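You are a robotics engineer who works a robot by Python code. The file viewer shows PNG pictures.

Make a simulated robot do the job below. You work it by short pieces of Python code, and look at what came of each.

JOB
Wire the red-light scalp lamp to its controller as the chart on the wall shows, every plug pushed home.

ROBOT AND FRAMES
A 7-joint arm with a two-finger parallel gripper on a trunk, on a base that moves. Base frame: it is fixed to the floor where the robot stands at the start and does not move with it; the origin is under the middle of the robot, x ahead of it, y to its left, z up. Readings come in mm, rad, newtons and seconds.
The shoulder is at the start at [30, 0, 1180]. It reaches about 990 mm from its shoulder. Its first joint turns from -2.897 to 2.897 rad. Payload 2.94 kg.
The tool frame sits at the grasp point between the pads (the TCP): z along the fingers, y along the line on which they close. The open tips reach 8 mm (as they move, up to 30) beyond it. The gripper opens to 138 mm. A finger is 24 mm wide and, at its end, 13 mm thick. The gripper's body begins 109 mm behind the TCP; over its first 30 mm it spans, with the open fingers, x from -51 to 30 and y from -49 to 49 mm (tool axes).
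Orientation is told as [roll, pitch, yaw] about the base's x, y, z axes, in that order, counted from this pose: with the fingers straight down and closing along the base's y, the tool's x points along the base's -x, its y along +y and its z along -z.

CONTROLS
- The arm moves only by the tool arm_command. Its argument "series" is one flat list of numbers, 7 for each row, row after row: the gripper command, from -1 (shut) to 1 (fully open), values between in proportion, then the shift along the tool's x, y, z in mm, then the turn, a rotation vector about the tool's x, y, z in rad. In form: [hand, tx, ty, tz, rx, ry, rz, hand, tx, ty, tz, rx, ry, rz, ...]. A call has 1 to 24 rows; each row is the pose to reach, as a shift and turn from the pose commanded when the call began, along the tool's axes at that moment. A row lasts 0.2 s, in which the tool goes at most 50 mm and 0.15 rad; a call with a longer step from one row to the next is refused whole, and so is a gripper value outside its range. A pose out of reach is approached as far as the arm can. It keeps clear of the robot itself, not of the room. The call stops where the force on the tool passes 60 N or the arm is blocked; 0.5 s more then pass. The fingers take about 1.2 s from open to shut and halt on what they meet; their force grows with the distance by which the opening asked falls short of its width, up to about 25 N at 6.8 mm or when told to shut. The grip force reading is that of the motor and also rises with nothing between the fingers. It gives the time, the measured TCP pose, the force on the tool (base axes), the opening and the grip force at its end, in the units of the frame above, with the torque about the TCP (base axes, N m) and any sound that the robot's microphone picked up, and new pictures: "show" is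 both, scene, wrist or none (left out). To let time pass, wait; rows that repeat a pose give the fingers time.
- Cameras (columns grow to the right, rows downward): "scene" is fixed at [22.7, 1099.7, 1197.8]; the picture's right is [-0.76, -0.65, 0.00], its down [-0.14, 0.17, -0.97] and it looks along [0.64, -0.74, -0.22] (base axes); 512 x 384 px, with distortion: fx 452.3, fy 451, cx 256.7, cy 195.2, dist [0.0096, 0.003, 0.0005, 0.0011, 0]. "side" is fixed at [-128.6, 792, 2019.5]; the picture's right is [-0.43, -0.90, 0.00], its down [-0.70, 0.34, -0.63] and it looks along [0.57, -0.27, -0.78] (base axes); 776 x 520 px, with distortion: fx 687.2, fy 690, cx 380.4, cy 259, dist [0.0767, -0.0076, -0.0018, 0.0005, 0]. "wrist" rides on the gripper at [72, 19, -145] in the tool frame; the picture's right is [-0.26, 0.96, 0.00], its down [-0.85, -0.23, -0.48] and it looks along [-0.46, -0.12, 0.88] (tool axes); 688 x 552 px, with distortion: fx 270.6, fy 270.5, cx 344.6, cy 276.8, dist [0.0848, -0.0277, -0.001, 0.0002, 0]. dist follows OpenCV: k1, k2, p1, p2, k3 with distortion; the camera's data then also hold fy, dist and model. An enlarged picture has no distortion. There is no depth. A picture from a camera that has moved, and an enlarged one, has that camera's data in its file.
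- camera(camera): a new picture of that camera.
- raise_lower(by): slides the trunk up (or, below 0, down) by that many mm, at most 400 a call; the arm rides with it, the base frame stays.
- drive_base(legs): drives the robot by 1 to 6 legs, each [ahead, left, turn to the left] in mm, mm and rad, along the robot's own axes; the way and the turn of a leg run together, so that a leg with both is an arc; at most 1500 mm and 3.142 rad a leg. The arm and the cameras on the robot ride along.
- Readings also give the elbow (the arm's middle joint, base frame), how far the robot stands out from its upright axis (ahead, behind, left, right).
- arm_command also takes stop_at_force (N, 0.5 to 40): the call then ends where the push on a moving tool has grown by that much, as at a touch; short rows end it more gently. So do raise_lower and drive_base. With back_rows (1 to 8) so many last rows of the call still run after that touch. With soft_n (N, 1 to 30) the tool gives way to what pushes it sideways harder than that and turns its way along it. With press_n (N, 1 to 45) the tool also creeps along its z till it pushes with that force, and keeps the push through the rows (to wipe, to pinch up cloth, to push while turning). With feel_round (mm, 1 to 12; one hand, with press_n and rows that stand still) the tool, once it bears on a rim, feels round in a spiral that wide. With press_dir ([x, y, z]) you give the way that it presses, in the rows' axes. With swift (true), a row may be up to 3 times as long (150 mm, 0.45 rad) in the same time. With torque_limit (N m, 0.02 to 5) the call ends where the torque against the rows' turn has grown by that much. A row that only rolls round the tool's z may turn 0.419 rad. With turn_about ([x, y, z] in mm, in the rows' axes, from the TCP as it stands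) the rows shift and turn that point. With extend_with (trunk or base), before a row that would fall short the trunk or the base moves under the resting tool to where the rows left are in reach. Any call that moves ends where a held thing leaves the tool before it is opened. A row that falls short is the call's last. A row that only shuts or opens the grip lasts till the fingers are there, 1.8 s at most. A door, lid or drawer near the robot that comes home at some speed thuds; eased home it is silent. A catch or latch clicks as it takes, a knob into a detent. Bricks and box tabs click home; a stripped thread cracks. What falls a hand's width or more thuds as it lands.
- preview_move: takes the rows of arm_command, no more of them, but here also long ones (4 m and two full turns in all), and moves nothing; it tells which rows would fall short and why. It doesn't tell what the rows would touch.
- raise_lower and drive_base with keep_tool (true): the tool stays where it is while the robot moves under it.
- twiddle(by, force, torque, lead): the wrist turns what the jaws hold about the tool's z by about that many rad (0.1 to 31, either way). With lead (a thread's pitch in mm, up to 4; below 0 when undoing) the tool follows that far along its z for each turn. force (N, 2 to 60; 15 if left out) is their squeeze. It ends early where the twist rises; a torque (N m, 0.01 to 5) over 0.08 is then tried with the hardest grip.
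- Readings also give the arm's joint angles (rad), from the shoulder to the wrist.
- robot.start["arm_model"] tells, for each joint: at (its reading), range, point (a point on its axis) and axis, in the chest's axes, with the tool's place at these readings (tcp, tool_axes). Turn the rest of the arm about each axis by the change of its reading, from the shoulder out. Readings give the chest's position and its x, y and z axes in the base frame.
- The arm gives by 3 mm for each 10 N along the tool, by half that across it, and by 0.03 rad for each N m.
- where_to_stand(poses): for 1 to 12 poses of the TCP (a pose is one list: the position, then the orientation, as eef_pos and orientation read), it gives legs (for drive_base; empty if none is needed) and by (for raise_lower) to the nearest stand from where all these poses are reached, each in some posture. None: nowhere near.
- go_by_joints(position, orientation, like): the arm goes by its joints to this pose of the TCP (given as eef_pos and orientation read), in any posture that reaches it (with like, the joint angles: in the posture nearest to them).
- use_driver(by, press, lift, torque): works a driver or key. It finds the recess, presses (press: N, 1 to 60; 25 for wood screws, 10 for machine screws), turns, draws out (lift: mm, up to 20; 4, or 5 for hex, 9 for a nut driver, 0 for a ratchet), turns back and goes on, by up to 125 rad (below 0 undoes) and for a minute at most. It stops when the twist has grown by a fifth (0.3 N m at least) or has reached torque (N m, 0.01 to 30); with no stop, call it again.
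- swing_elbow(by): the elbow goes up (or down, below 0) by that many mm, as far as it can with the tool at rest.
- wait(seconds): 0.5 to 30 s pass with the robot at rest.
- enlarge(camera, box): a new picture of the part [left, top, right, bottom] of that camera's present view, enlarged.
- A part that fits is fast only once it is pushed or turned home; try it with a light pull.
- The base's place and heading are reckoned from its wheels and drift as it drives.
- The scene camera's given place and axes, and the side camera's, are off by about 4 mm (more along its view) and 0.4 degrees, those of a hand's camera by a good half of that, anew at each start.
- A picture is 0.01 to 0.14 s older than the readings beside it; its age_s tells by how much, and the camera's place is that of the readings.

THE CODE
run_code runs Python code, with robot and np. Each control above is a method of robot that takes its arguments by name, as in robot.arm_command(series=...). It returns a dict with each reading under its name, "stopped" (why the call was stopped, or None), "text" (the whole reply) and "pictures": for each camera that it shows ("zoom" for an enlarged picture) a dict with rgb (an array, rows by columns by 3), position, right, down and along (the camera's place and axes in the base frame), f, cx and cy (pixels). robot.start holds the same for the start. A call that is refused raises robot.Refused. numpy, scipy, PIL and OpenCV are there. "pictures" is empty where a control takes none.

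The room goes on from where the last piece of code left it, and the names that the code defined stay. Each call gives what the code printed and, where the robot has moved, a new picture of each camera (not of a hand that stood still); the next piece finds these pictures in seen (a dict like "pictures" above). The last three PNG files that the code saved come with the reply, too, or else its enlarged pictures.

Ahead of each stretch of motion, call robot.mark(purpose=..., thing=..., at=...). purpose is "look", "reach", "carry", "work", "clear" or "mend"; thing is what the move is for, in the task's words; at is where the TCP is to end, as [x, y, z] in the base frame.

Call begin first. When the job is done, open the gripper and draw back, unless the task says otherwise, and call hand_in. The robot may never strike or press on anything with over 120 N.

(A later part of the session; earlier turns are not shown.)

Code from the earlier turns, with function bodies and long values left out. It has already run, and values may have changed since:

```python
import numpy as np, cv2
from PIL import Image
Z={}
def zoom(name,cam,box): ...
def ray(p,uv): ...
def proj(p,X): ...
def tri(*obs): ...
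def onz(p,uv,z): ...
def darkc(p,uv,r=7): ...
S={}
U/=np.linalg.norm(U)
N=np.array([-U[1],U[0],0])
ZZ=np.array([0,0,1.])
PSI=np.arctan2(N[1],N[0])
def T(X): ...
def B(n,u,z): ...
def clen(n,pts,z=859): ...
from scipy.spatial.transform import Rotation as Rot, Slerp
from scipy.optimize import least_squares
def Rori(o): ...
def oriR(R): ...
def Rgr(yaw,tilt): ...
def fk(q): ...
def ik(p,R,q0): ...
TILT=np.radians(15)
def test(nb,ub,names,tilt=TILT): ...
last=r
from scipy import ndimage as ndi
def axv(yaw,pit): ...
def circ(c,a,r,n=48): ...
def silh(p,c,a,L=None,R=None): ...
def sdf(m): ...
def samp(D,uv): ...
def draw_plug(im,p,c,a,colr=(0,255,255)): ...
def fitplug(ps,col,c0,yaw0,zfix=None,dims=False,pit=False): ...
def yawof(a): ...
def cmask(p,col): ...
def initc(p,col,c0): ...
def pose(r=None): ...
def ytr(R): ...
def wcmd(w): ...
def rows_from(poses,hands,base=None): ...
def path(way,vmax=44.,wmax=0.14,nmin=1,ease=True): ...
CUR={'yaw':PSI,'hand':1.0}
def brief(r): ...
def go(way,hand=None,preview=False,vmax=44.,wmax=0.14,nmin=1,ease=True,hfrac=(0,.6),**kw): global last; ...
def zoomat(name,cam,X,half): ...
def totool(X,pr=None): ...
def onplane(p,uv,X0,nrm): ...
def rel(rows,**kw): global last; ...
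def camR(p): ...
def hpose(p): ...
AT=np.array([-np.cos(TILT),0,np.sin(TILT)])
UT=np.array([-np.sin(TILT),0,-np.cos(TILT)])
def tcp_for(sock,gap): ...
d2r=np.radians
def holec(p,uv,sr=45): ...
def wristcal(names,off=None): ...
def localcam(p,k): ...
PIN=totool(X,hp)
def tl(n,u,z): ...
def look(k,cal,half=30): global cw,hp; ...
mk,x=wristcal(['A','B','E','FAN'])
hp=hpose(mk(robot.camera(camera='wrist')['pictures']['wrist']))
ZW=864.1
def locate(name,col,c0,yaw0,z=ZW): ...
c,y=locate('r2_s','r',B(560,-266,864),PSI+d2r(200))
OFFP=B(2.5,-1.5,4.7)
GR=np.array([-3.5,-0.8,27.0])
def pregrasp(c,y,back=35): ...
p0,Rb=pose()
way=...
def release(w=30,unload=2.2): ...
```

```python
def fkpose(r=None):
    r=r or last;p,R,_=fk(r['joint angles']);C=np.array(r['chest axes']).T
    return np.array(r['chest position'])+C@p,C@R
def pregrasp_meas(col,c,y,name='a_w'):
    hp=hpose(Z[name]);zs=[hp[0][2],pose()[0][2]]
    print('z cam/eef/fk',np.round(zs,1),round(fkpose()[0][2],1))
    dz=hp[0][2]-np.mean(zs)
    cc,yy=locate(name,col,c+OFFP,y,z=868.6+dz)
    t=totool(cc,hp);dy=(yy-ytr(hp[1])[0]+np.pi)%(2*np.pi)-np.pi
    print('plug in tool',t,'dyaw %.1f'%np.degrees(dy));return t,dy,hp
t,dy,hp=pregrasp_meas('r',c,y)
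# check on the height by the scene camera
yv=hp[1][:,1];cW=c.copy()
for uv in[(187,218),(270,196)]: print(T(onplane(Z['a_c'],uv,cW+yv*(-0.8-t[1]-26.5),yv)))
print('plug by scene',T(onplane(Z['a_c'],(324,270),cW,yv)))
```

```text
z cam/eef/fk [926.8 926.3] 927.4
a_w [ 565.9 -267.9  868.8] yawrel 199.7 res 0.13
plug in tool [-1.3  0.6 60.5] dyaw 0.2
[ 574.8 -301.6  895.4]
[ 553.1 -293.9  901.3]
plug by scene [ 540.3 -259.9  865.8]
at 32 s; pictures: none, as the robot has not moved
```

```python
GR=np.array([-4.0,-0.8,24.3])
def grasp(t,dy,extra=0.5):
    rv=-UT*(-dy);rv=UT*dy
    Rr=Rot.from_rotvec(rv).as_matrix();m=t-Rr@GR-extra*UT;m1=m+1.4*UT;h=CUR['hand']
    lat=m1-(m1[2])*np.array([0,0,1.])
    rows=[(h,lat*f1+np.array([0,0,m1[2]*f2]),rv*f1) for f1,f2 in[(.6,.25),(1,.6),(1,.87),(1,1)]]
    rel(rows+[(h,m1,rv)],show='none')
    if np.linalg.norm(last['ft_force'])>6: print('contact!');return
    rel([(wcmd(20),-1.4*UT),(-1,-1.4*UT),(-1,-1.4*UT)],show='none');CUR['yaw']+=dy
grasp(t,dy,1.0)
zoomat('c_w','wrist',c+OFFP,30);zoomat('c_c','scene',c+[0,0,10],35);zoomat('c_s','side',c+[0,0,10],50);print(T(hpose(Z['c_w'])[0]))
```

```text
t 33.2 stop None | nuz [ 575.4 -269.9  891.9] yawrel -160.1 tilt 15.4 roll -0.1 | F [-0.9 -0.1  1.4] w 30.4 g 0.0 q [0.98, 1.24, 1.26, 2.0, -1.23, 1.39, -2.61]
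    joints allow a turn about the tool's z of: [6.283, -0.349]
t 34.1 stop None | nuz [ 576.  -269.8  891.1] yawrel -160.1 tilt 15.4 roll -0.1 | F [1.9 0.9 2.5] w 12.7 g 24.8 q [0.98, 1.24, 1.26, 2.0, -1.23, 1.39, -2.61]
    mean force: [0.69, -0.54, 1.74]
    joints allow a turn about the tool's z of: [6.283, -0.349]
[ 575.7 -270.9  891.5]
at 34 s; pictures: scene, wrist, side, c_w.png, c_c.png, c_s.png
```

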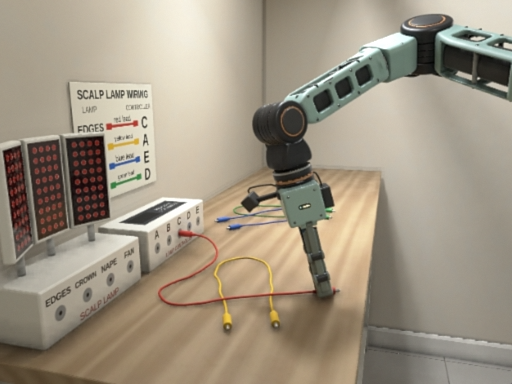

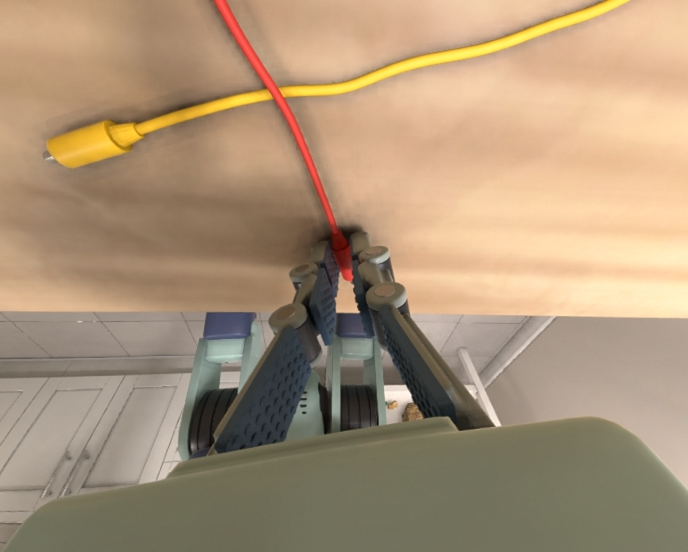

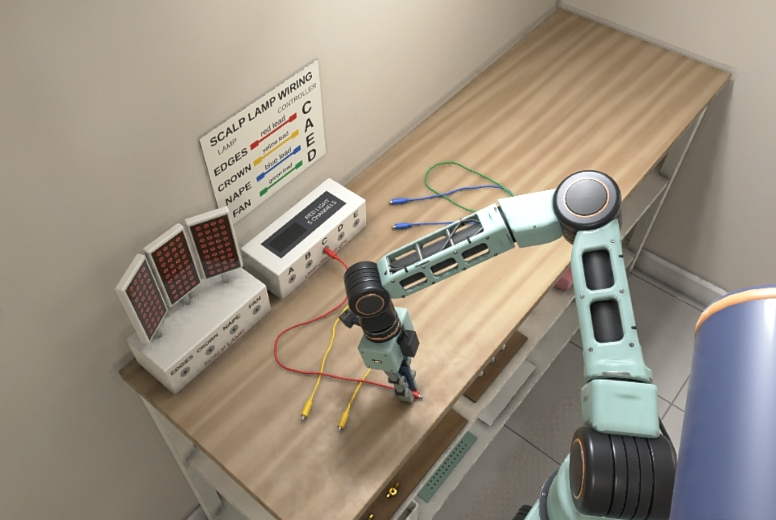

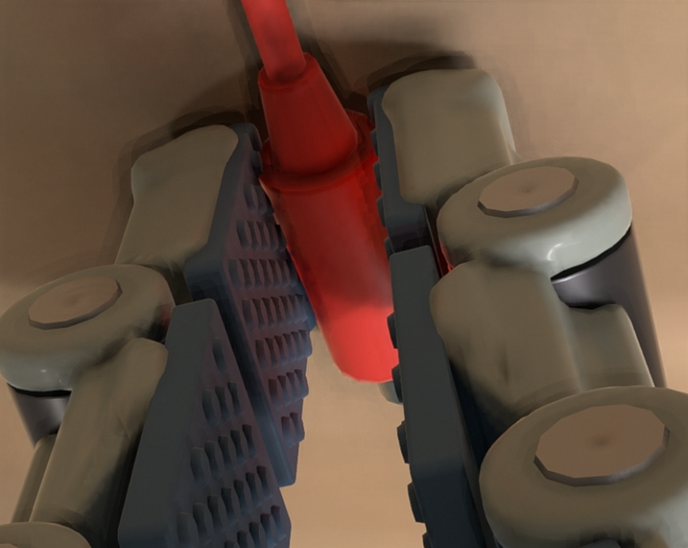

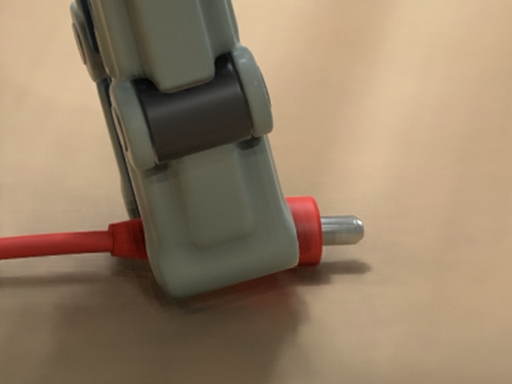

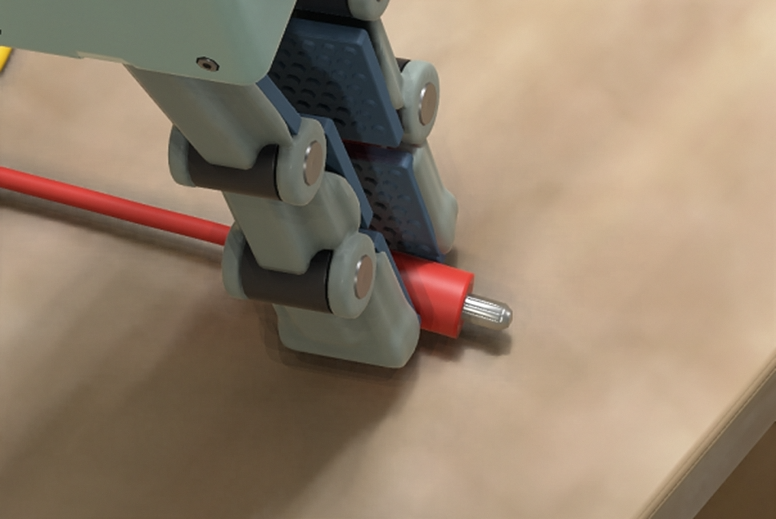

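```python
OFF=B(2.5,-0.8,7.0)
PIN0=PIN.copy()
robot.mark(purpose='carry',thing='red lead plug to lamp socket EDGES',at=tcp_for('EDGES',0).tolist())
p0,_=pose();tgt=tcp_for('EDGES',14)
way=[(p0+B(3,-3,45),PSI+d2r(193),TILT),(B(660,-360,1010),PSI+d2r(120),TILT),(B(745,-480,985),PSI+d2r(45),TILT),(tgt+B(-45,0,10),PSI+d2r(4),TILT),(tgt,PSI,TILT)]
ps,_=path(way);print(len(ps));txt=robot.preview_move(series=rows_from(ps[1::2]+[ps[-1]],[-1]*(len(ps[1::2])+1)))['text'];print(txt)
if 'every row' in txt:
    go(way,show='none')
    zoomat('d_w','wrist',S['EDGES']+OFF-15*N,35);zoomat('d_c','scene',S['EDGES']-15*N,35);zoomat('d_s','side',S['EDGES']-15*N,45)
```

```text
27
every row is in reach
t 40.6 stop None | nuz [ 857.5 -511.7  923.9] yawrel -0.3 tilt 14.6 roll 0.1 | F [-0.1  0.2  0.5] w 12.7 g 24.7 q [-0.02, 1.0, 0.52, 1.26, -0.72, 0.81, 0.74]
    joints allow a turn about the tool's z of: [3.142, -3.84]
at 41 s; pictures: scene, wrist, side, d_w.png, d_c.png, d_s.png
```

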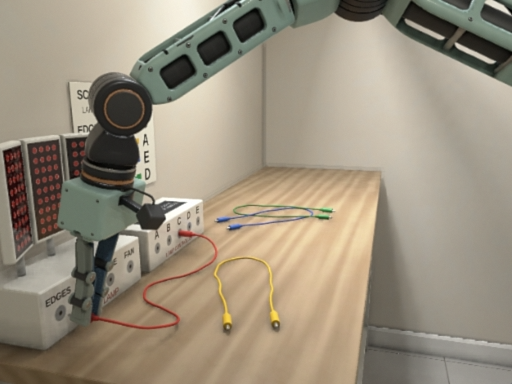

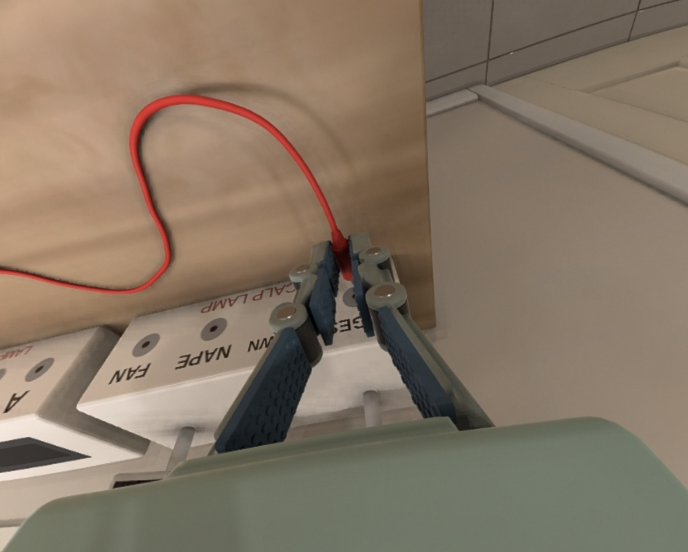

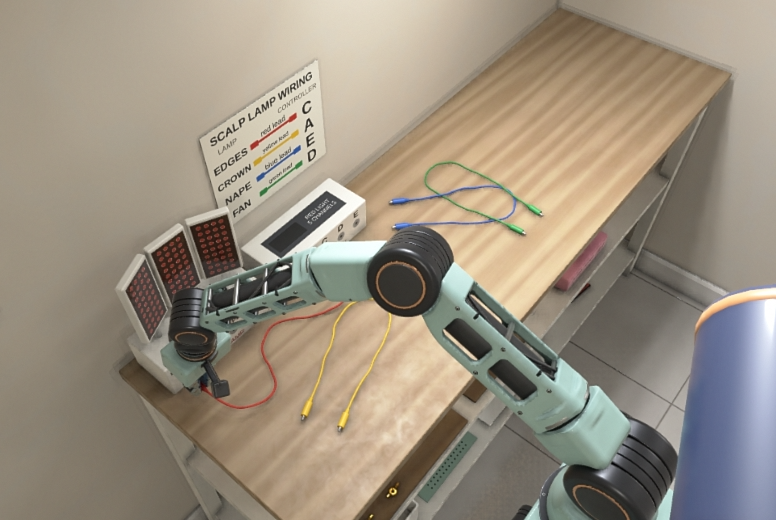

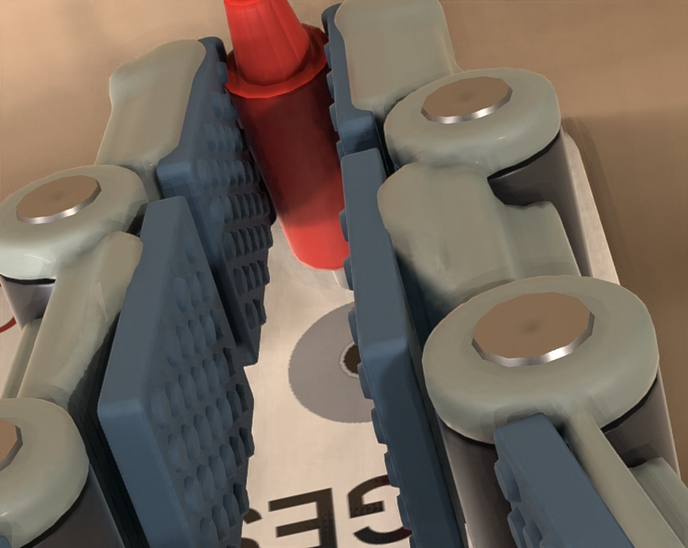

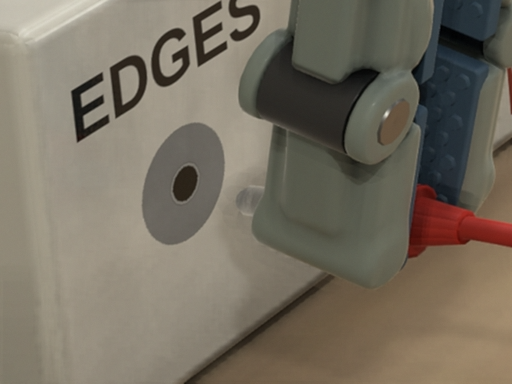

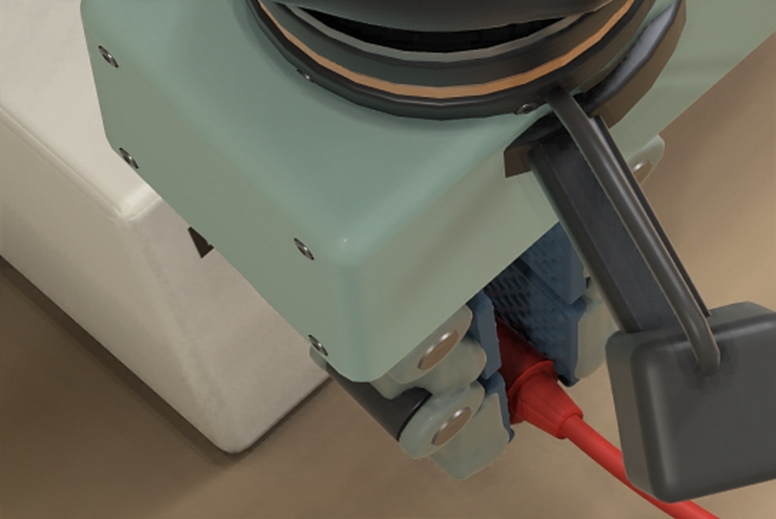

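```python
def ringpts(p,k,X0=None,Rr=10.5,span=3.0):
    """edge points of the grey ring, only where grey meets the pale face"""
    X0=S[k] if X0 is None else X0
    im=cv2.GaussianBlur(p['rgb'].astype(np.float32),(0,0),1.0);g=im.mean(2);rb=im[...,0]-im[...,2];out=[]
    rs=np.linspace(Rr-span,Rr+span,61)
    for t in np.linspace(0,2*np.pi,72,endpoint=False):
        e=np.cos(t)*U+np.sin(t)*ZZ;uv=proj(p,X0+rs[:,None]*e)
        if uv.min()<2 or uv[:,0].max()>g.shape[1]-3 or uv[:,1].max()>g.shape[0]-3: continue
        v=samp(g,uv);c_=samp(rb,uv);a,b=np.median(v[:8]),np.median(v[-8:])
        if not(1.18<b/a<1.6) or c_.min()<6 or v.min()<a*.88 or v.max()>b*1.1: continue
        i=np.argmax(v>(a+b)/2)
        if i<6 or i>55 or abs(v[i-5]-a)>.25*(b-a) or abs(v[i+5]-b)>.25*(b-a): continue
        f_=((a+b)/2-v[i-1])/(v[i]-v[i-1]);out.append(uv[i-1]+f_*(uv[i]-uv[i-1]))
    return np.array(out)
def wristcal(names,ring=None,off=None):
    off=OFF if off is None else off;ob=[];full=robot.camera(camera='wrist')['pictures']['wrist']
    def zm(k):
        uv=proj(full,S[k]+off);u=np.clip(uv[0],51,637);v=np.clip(uv[1],41,511)
        return robot.enlarge(camera='wrist',box=[int(u-50),int(v-40),int(u+50),int(v+40)])['pictures']['zoom']
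    for k in names:
        p=zm(k);h,sz=holec(p,proj(p,S[k]+off),90);ob.append((k,p,h))
    def mk(p,x):
        R=Rot.from_rotvec(x[3:]).as_matrix();q=dict(p);q['position']=np.array(p['position'])-x[:3]
        for a in('right','down','along'):q[a]=R@np.array(p[a])
        return q
    rg=[]
    def f(x):
        o=[(proj(mk(p,x),S[k])-h)*np.linalg.norm(S[k]-p['position'])/p['f']/0.15 for k,p,h in ob]
        for k,p,pts in rg:
            q=mk(p,x);o.append(np.array([np.linalg.norm(onplane(q,uv,S[k],N)-S[k])-RR for uv in pts])/0.15/np.sqrt(len(pts)/3))
        return np.concatenate(o+[x[3:]/0.005,(x[:3]-off)/5])
    s=least_squares(f,np.r_[off,0,0,0],x_scale=[1,1,1,.01,.01,.01]);x=s.x
    global LASTOB;LASTOB=[(k,mk(p,x)) for k,p,h in ob]
    if ring:
        p=zm(ring);pts=ringpts(mk(p,x),ring,Rr=RR);print('ring pts',len(pts))
        if len(pts)>8:
            rg.append((ring,p,pts));s=least_squares(f,x,x_scale=[1,1,1,.01,.01,.01],loss='soft_l1');x=s.x
            print('ring rms',np.sqrt(np.mean([(np.linalg.norm(onplane(mk(p,x),uv,S[ring],N)-S[ring])-RR)**2 for uv in pts])).round(2))
    print('wristcal off',T(x[:3]),'rot deg',np.degrees(T(x[3:])).round(2).tolist(),'res mm',(s.fun[:2*len(ob)]*.15).round(2).tolist())
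    return (lambda p:mk(p,x)),x
RR=10.5
mk,x=wristcal(['NAPE','FAN','A'])
for k,q in LASTOB:
    pts=ringpts(q,k);rr=[np.linalg.norm(onplane(q,uv,S[k],N)-S[k]) for uv in pts];print(k,len(pts),np.mean(rr).round(2),np.std(rr).round(2))
    if k=='NAPE':RR=float(np.mean(rr))
mk,x=wristcal(['NAPE','FAN','A'],'EDGES')
cw=mk(Z['d_w']);cs=localcam(Z['d_c'],'EDGES');hp=hpose(cw);print('hand ypr',np.degrees(ytr(hp[1]))-[np.degrees(PSI),0,0])
def pin_from_scene(cs,uv,hp,k,back=0.):
    X=onplane(cs,uv,hp[0]+hp[1]@np.array([0,-0.9,0]),hp[1][:,1]);print('pin-sock',T(X-S[k]),'in tool',totool(X,hp));return X
X=pin_from_scene(cs,(237,200),hp,'EDGES');print('old model',T(hp[0]+hp[1]@PIN0-S['EDGES']))
def overlay(X,a,cams):
    for i,p_ in enumerate(cams):
        im=Image.fromarray(p_['rgb']);draw_plug(im,p_,X-23*a,a);im.save(f'o{i}.png')
overlay(X,hp[1]@AT,[cw,cs])
```

```text
wristcal off [ 2.4 -0.   7. ] rot deg [-0.26, 0.0, 0.19] res mm [-0.02, -0.02, 0.02, -0.01, -0.0, 0.02]
NAPE 72 11.03 0.39
FAN 72 10.99 0.4
A 72 11.0 0.56
ring pts 31
ring rms 0.05
wristcal off [3.  0.  6.8] rot deg [-0.25, 0.0, 0.28] res mm [-0.03, 0.11, 0.05, 0.05, -0.01, -0.05]
hand ypr [-0.2 14.7 -0.2]
pin-sock [-11.7  -0.6  -1.4] in tool [-27.4  -0.9  30.8]
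old model [-14.6  -0.6  -0.2]
at 41 s; pictures: o0.png, o1.png
```

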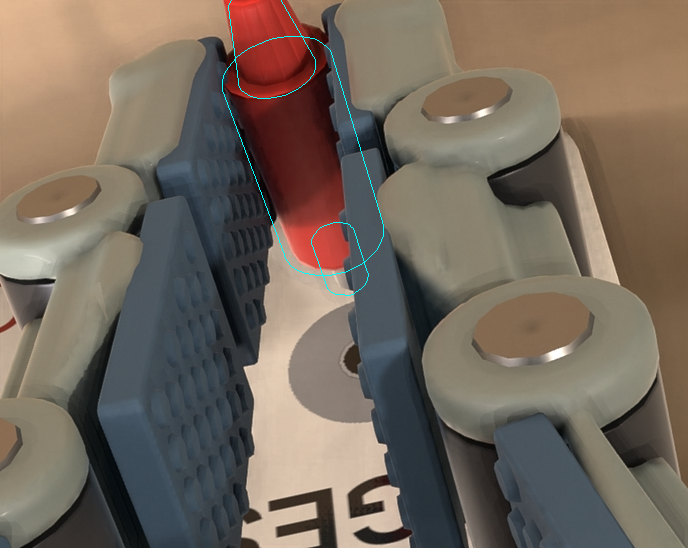

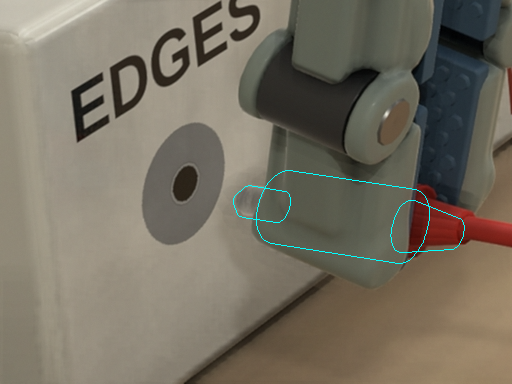

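```python
for k,q in LASTOB:
    pts=ringpts(q,k,Rr=11)
    s=least_squares(lambda x:[np.linalg.norm(onplane(q,uv,S[k]+x[0]*N,N)-S[k]-x[0]*N)-x[1] for uv in pts],[0,11]);print(k,s.x.round(2).tolist(),s.fun.std().round(2))
zoomat('e_w','wrist',X-14*N+OFF,22)
cw2=mk(Z['e_w']);X,e=tri((cw,(353,286)),(cs,(238,201)));print('pin-sock',T(X-S['EDGES']),e,totool(X,hp))
Xb=onplane(cs,(465,227),hp[0]+hp[1]@np.array([0,-0.7,0]),hp[1][:,1]);a=(X-Xb)/np.linalg.norm(X-Xb);print(T(a)*57.3,np.linalg.norm(X-Xb))
overlay(X,a,[cw2,cs])
```

```text
NAPE [0.41, 11.06] 0.09
FAN [0.34, 11.02] 0.05
A [0.36, 11.04] 0.07
pin-sock [-12.3  -1.1  -1.3] [0.0, 0.0] [-26.8  -0.4  30.6]
[57.3 -0.1 -2.3] 48.3420352685166
at 41 s; pictures: e_w.png, o0.png, o1.png
```

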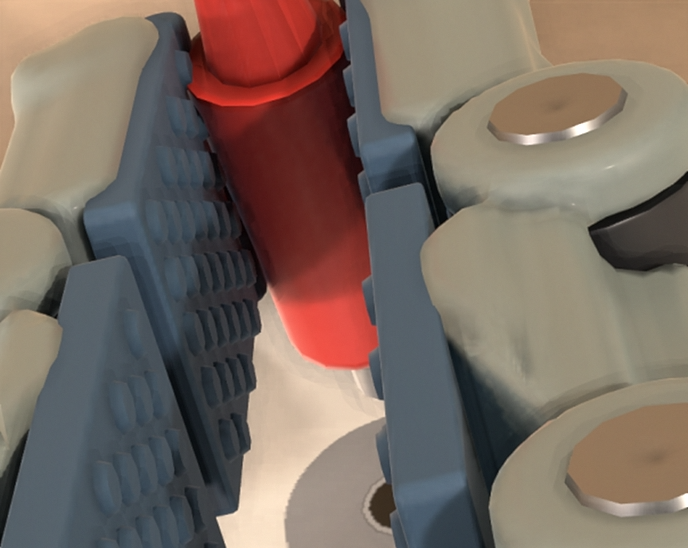

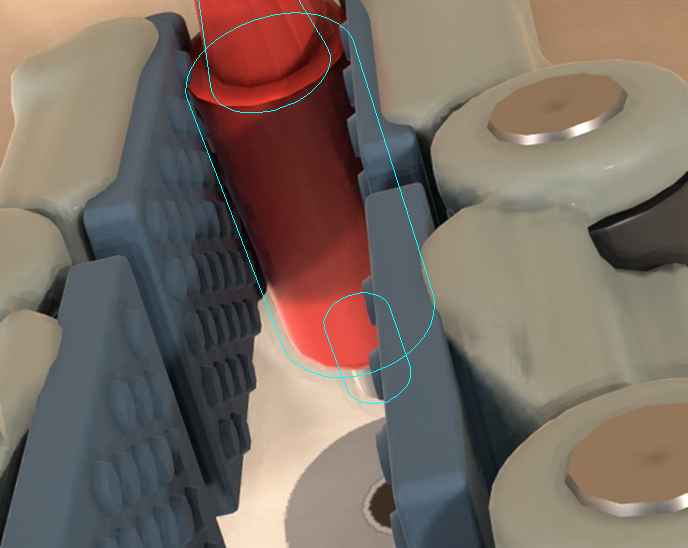

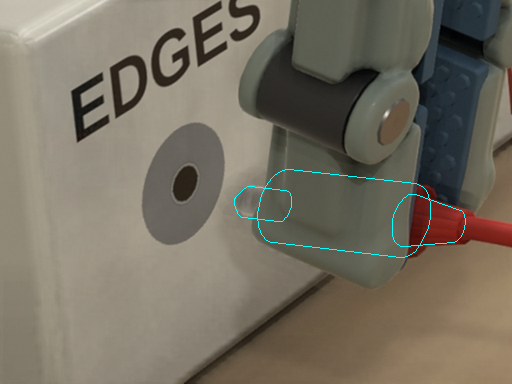

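```python
RR=11.04
for k in list(S): S[k+'_ring']=S[k]+0.37*N
_wc=wristcal
def wristcal(names,ring=None,off=None): return _wc(names,ring+'_ring' if ring else None,off)
X=S['EDGES']+B(-12.5,-1.6,-1.2);PIN=totool(X,hp);print(PIN)
def approach(k,thing,d,gap=2.8,dpitch=0.,dyaw=0.):
    robot.mark(purpose='work',thing=thing,at=(pose()[0]+B(-d[0]+10.4,-d[1],-d[2])).tolist())
    Rb=pose()[1];rv=Rb.T@(dyaw*ZZ+dpitch*U)  # +dpitch raises the pin end
    def row(fn,fl):
        r_=rv*fl;return (-1,tl((-d[0]-gap)*fn,-d[1]*fl,-d[2]*fl)+PIN-Rot.from_rotvec(r_).apply(PIN),r_)
    return rel([row(.5,.8),row(1,1)],show='none')
approach('EDGES','red lead plug into lamp socket EDGES',T(X-S['EDGES']),dpitch=d2r(0.8))
def look(k,cal,half=25,ring=True,side=False):
    global cw,hp,mk
    mk,x=wristcal(cal,k if ring else None)
    zoomat('d_w','wrist',S[k]+OFF-8*N,half);zoomat('d_c','scene',S[k]-10*N,half+3)
    if side: zoomat('d_s','side',S[k]-10*N,half+15)
    cw=mk(Z['d_w']);hp=hpose(cw);d=T(hp[0]+hp[1]@PIN-S[k]);print('model pin-sock',d,'hand ypr',np.degrees(ytr(hp[1]))-[np.degrees(PSI),0,0]);return d
d=look('EDGES',['NAPE','FAN','A'])
```

```text
[-26.6   0.1  30.4]
t 41.7 stop None | nuz [ 865.4 -509.9  924.8] yawrel -0.3 tilt 15.7 roll -0.1 | F [-1.4 -0.2  0.1] w 12.7 g 24.7 q [-0.02, 1.01, 0.51, 1.24, -0.72, 0.8, 0.74]
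    joints allow a turn about the tool's z of: [3.142, -3.84]
ring pts 11
ring rms 0.02
wristcal off [1.9 0.3 7. ] rot deg [-0.18, 0.0, 0.17] res mm [0.0, -0.04, -0.01, -0.0, 0.0, 0.02]
model pin-sock [-2.  -0.2 -0.3] hand ypr [-0.2 15.7 -0.4]
at 42 s; pictures: scene, wrist, side, d_w.png, d_c.png
```

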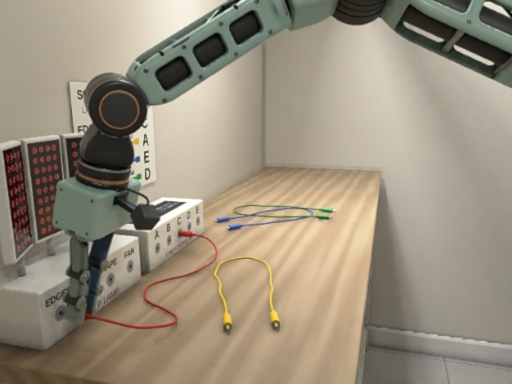

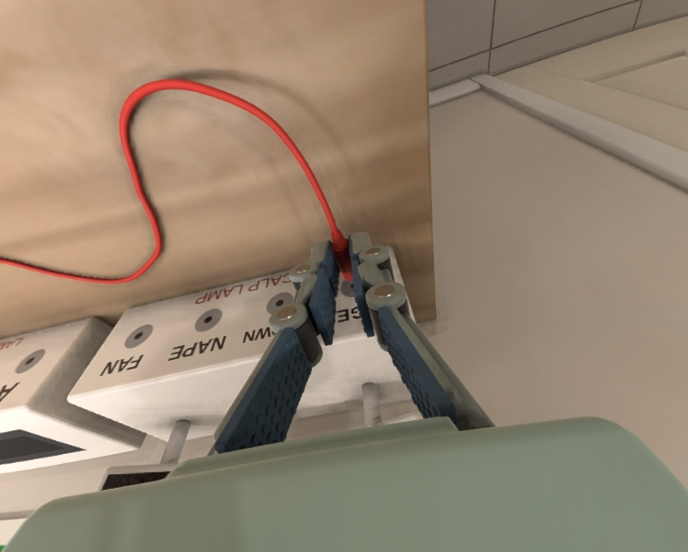

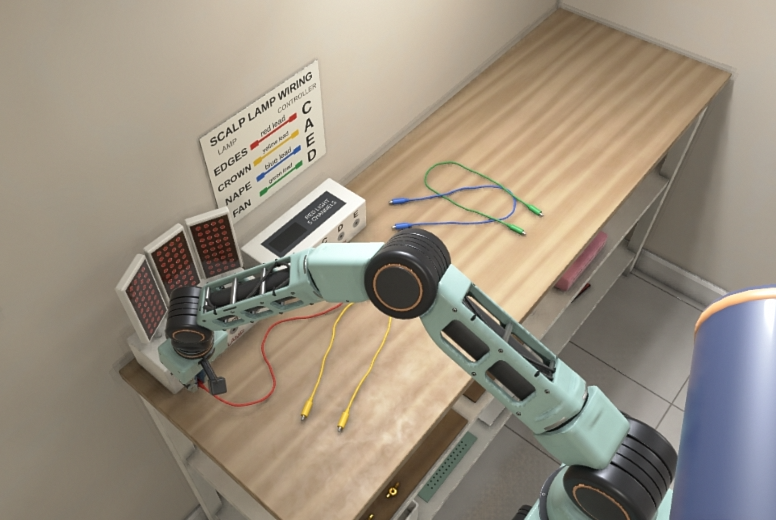

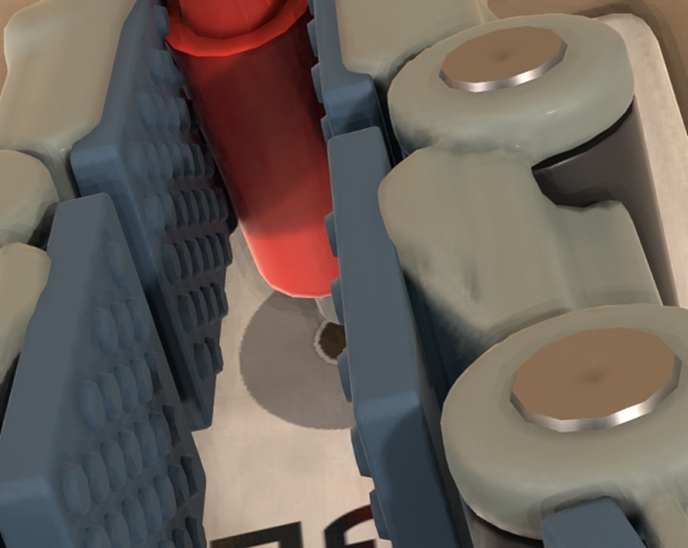

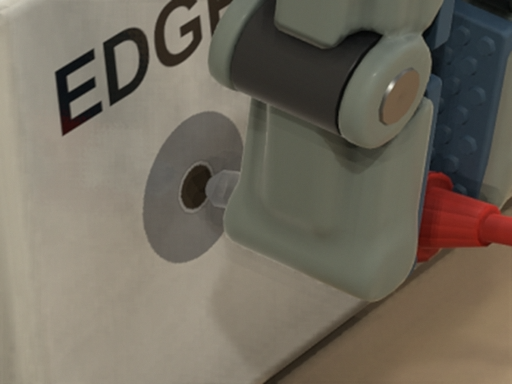

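```python
def push(d,du=None,dz=None,over=6.8):
    du=-d[1] if du is None else du;dz=-d[2] if dz is None else dz
    tot=-d[0]+10.4+over;n=int(np.ceil(tot/1.7))
    rel([(-1,tl(tot*(i+1)/n,du,dz)) for i in range(n)]+[(-1,tl(tot,du,dz))]*2,stop_at_force=20,show='none')
push(d,du=0.5)
d=look('EDGES',['NAPE','FAN','A'],ring=False)
```

```text
t 44.6 stop None | nuz [ 880.  -509.1  925.4] yawrel -0.3 tilt 15.0 roll -0.1 | F [-10.1  -1.1   1.6] w 12.7 g 24.6 q [-0.03, 1.06, 0.52, 1.14, -0.7, 0.86, 0.68]
    mean force: [-9.47, -3.01, 0.37]
    joints allow a turn about the tool's z of: [3.142, -3.84]
    heard: snap
wristcal off [1.8 0.5 7.5] rot deg [-0.23, 0.0, 0.18] res mm [-0.02, -0.0, 0.02, -0.03, -0.0, 0.03]
model pin-sock [11.   0.4 -0.8] hand ypr [-0.1 15.  -0.3]
at 45 s; pictures: scene, wrist, side, d_w.png, d_c.png
```

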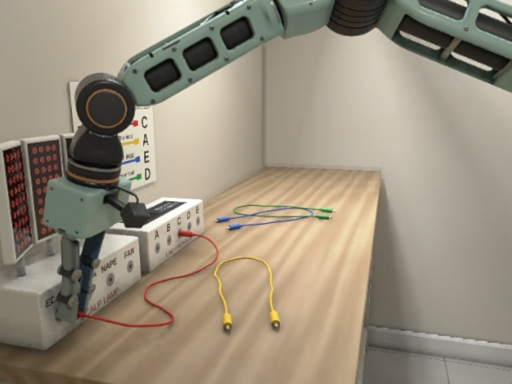

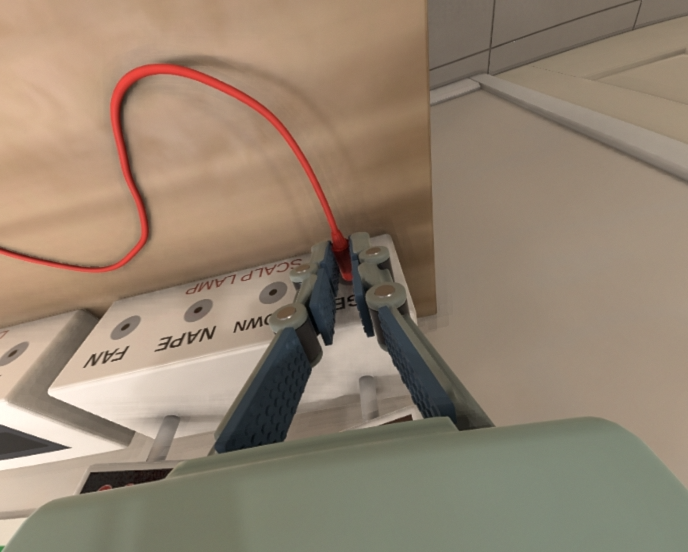

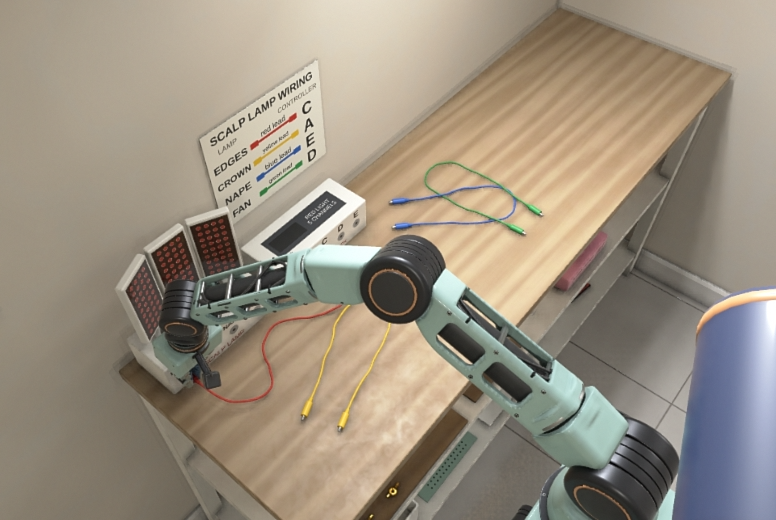

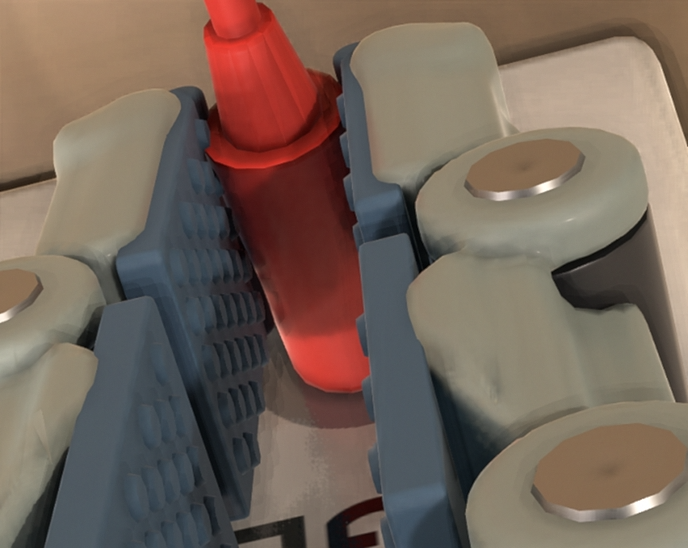

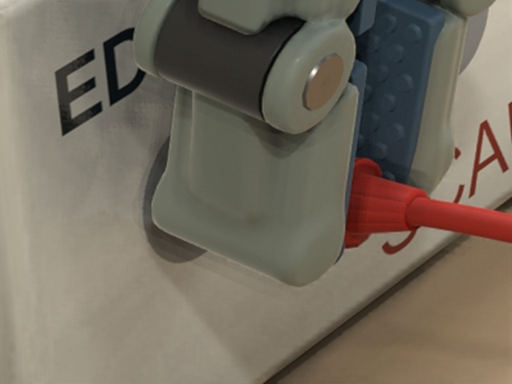

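```python
def meanF():
    f=last.get('mean force',last['ft_force']);return T(f)
def pulltest(k,cal,target=4.0):
    s_=(-meanF()[0]+target)/1.7
    rel([(-1,tl(-s_*f_,0,0)) for f_ in (.35,.65,.87,1,1,1)],show='none')
    mk,x=wristcal(cal);hp=hpose(mk(robot.camera(camera='wrist')['pictures']['wrist']));d=T(hp[0]+hp[1]@PIN-S[k]);print('pull',meanF(),'pin-sock',d);return d
pulltest('EDGES',['NAPE','FAN','A'])
zoomat('y_s','side',B(660,-395,864),70)
c,y=locate('y_s','y',B(690,-412,864),PSI+d2r(112));c2,y2=locate('y_s','y',B(623,-386,864),PSI+d2r(110))
im=Image.fromarray(Z['y_s']['rgb']);draw_plug(im,Z['y_s'],c,axv(y,0));draw_plug(im,Z['y_s'],c2,axv(y2,0));im.save('o.png')
```

```text
t 45.9 stop None | nuz [ 879.6 -509.1  924.9] yawrel -0.2 tilt 15.9 roll 0.2 | F [ 3.4 -2.5 -1.3] w 12.7 g 25.2 q [-0.03, 1.04, 0.51, 1.18, -0.72, 0.82, 0.7]
    mean force: [2.07, 3.24, -1.15]
    joints allow a turn about the tool's z of: [3.142, -3.84]
wristcal off [2.1 1.6 7.1] rot deg [-0.23, 0.0, 0.18] res mm [-0.02, -0.02, 0.02, -0.01, -0.0, 0.02]
pull [ 3.2 -2.1 -1.1] pin-sock [10.8  0.3 -0.6]
y_s [ 688.7 -411.8  864.1] yawrel 113.0 res 0.06
y_s [ 688.7 -411.8  864.1] yawrel 113.0 res 0.06
at 46 s; pictures: scene, wrist, side, y_s.png, o.png
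```

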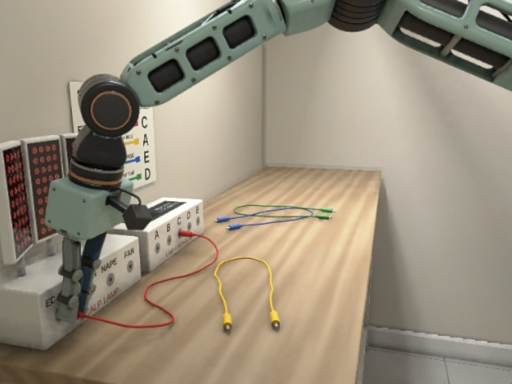

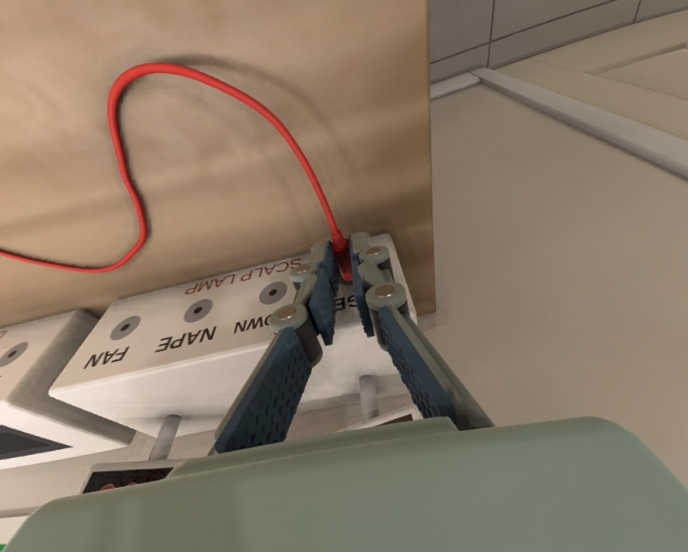

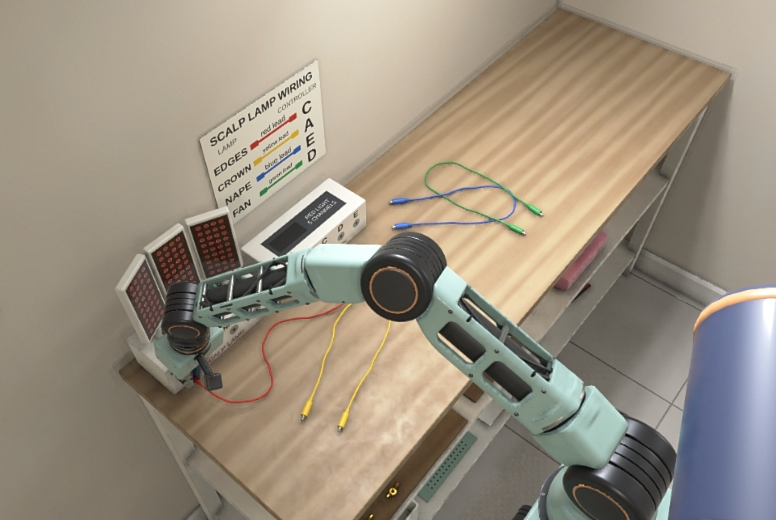

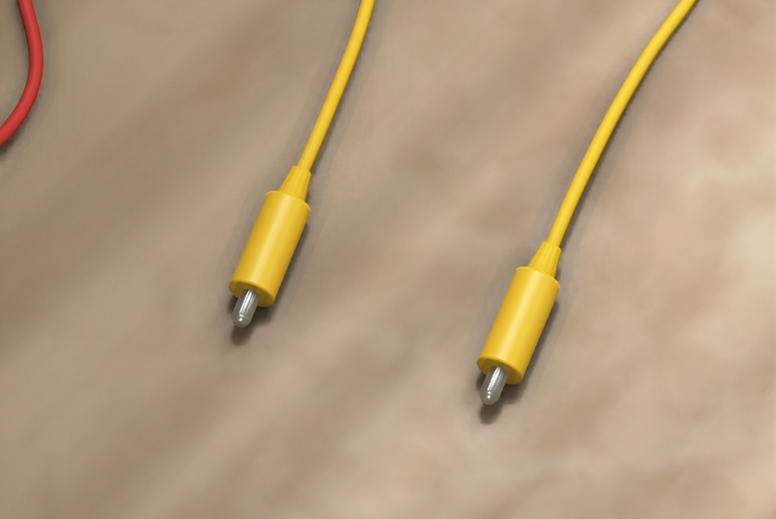

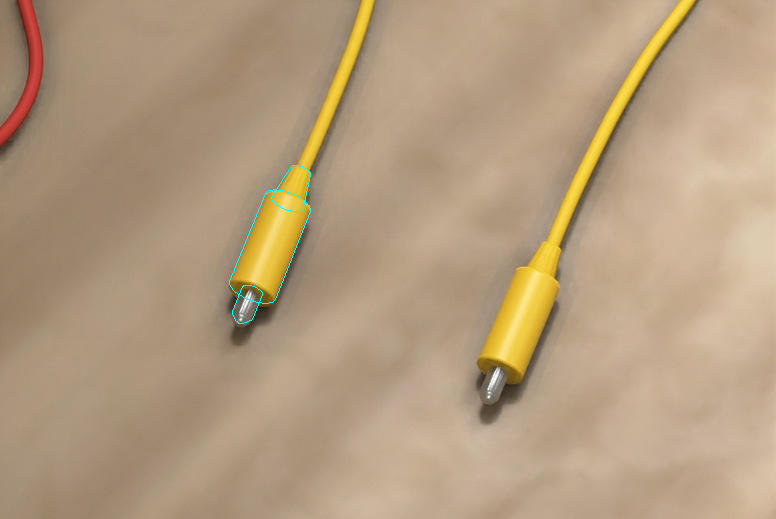

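```python
def _cm(p,col):
    h=cv2.cvtColor(cv2.GaussianBlur(p['rgb'],(0,0),0.7),cv2.COLOR_RGB2HSV).astype(int);H,Sa,V=h[...,0],h[...,1],h[...,2]
    if col=='r': m=((H<6)|(H>170))&(Sa>105)&(V>45)
    if col=='y': m=((H>=18)&(H<34)&(Sa>140)&(V>60))|((H>=21)&(H<34)&(Sa>105)&(V>150))
    if col=='b': m=(H>=104)&(H<125)&(Sa>95)&(V>85)
    if col=='g': m=(H>=45)&(H<80)&(Sa>70)&(V>35)
    return ndi.binary_closing(m,iterations=1)
c2,y2=locate('y_s','y',B(623,-386,864),PSI+d2r(110))
OFFP=B(4,-0.5,4.7)
p0,_=pose()
robot.mark(purpose='clear',thing='red lead plug in socket EDGES',at=(p0+B(-12,0,38)).tolist())
release(unload=1.8)
robot.mark(purpose='reach',thing='yellow lead plug',at=pregrasp(c,y,0).tolist())
way=[(p0+B(-14,0,38),PSI,TILT),(B(785,-460,985),PSI+d2r(50),TILT),(pregrasp(c,y,58),y-d2r(10),TILT),(pregrasp(c,y),y,TILT)]
go(way,show='none')
zoomat('a_w','wrist',c+[0,0,10],45);t,dy,hp=pregrasp_meas('y',c,y)
def showfit(t,dy,hp,name='a_w'):
    im=Image.fromarray(Z[name]['rgb']);draw_plug(im,Z[name],hp[0]+hp[1]@t,axv(ytr(hp[1])[0]+dy,0));im.save(name+'.png')
showfit(t,dy,hp);zoomat('a_s','side',S['EDGES'],50)
```

```text
y_s [ 622.1 -386.   864.1] yawrel 110.6 res 0.09
t 46.7 stop None | nuz [ 879.  -509.3  924.7] yawrel -0.3 tilt 15.5 roll 0.1 | F [ 0.5  0.7 -0.2] w 29.5 g 0.1 q [-0.03, 1.04, 0.52, 1.17, -0.71, 0.84, 0.7]
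    joints allow a turn about the tool's z of: [3.142, -3.84]
t 50.6 stop None | nuz [ 699.3 -392.9  924.6] yawrel 112.8 tilt 14.9 roll -0.1 | F [ 0.3 -0.6  0.2] w 29.5 g 0.1 q [0.72, 1.12, 1.14, 1.69, -0.84, 1.05, -1.34]
    joints allow a turn about the tool's z of: [5.585, -1.92]
z cam/eef/fk [926.6 924.6] 926.5
a_w [ 695.  -412.6  869.6] yawrel 112.6 res 0.07
plug in tool [-3.7 -2.9 60. ] dyaw -0.2
at 51 s; pictures: scene, wrist, side, a_w.png, a_s.png
```

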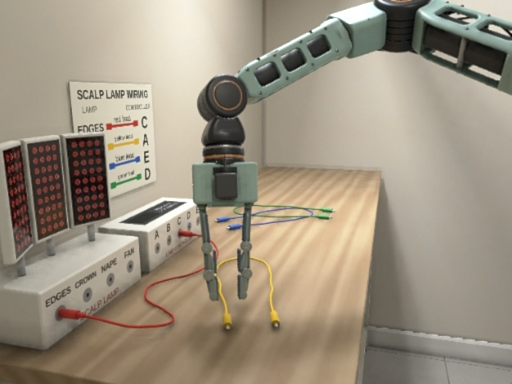

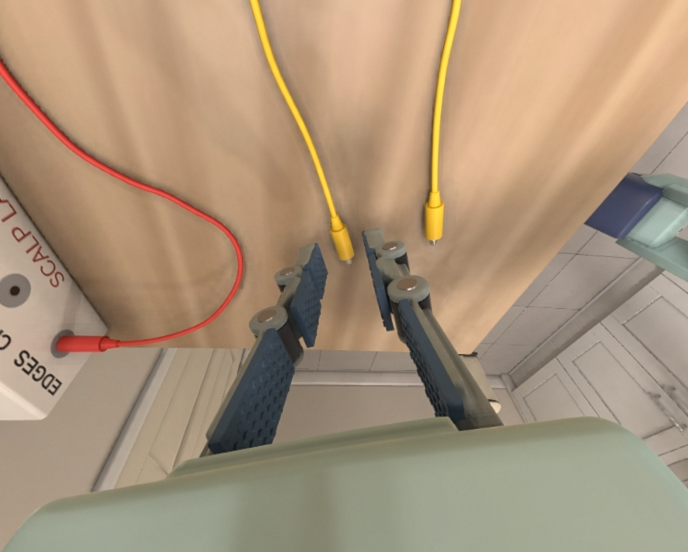

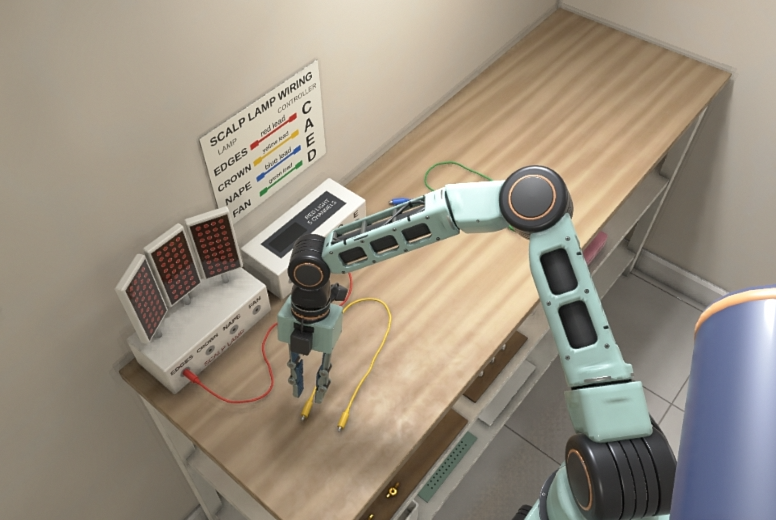

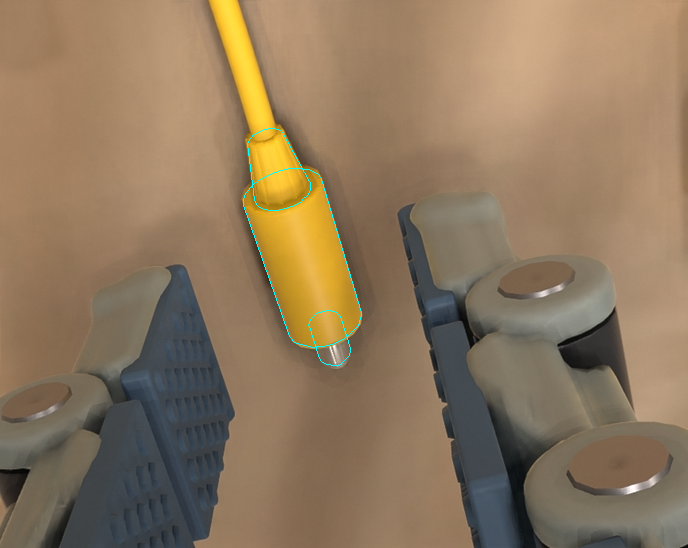

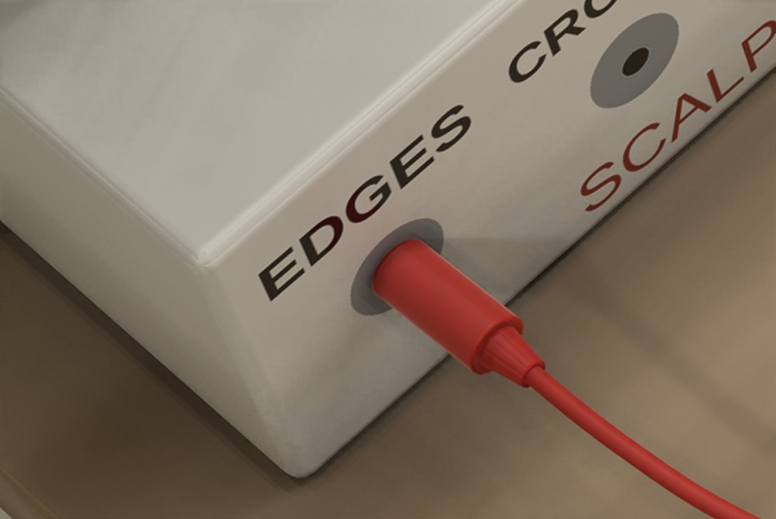

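```python
grasp(t,dy,0.7)
zoomat('c_w','wrist',c+OFFP,30);zoomat('c_c','scene',c+[0,0,10],35);print(T(hpose(Z['c_w'])[0]))
```

```text
t 51.9 stop None | nuz [ 697.8 -402.4  892.3] yawrel 112.8 tilt 15.0 roll 0.1 | F [ 0.2  0.1 -0.8] w 29.5 g 0.0 q [0.69, 1.17, 1.09, 1.69, -0.89, 1.0, -1.31]
    joints allow a turn about the tool's z of: [5.585, -1.92]
t 52.8 stop None | nuz [ 697.6 -403.2  893. ] yawrel 112.9 tilt 15.0 roll 0.1 | F [-0.4  0.2  0.3] w 13.5 g 24.4 q [0.69, 1.17, 1.09, 1.69, -0.89, 1.0, -1.31]
    mean force: [-0.09, 0.3, -0.28]
    joints allow a turn about the tool's z of: [5.585, -1.92]
[ 698.  -403.2  891.4]
at 53 s; pictures: scene, wrist, side, c_w.png, c_c.png
```

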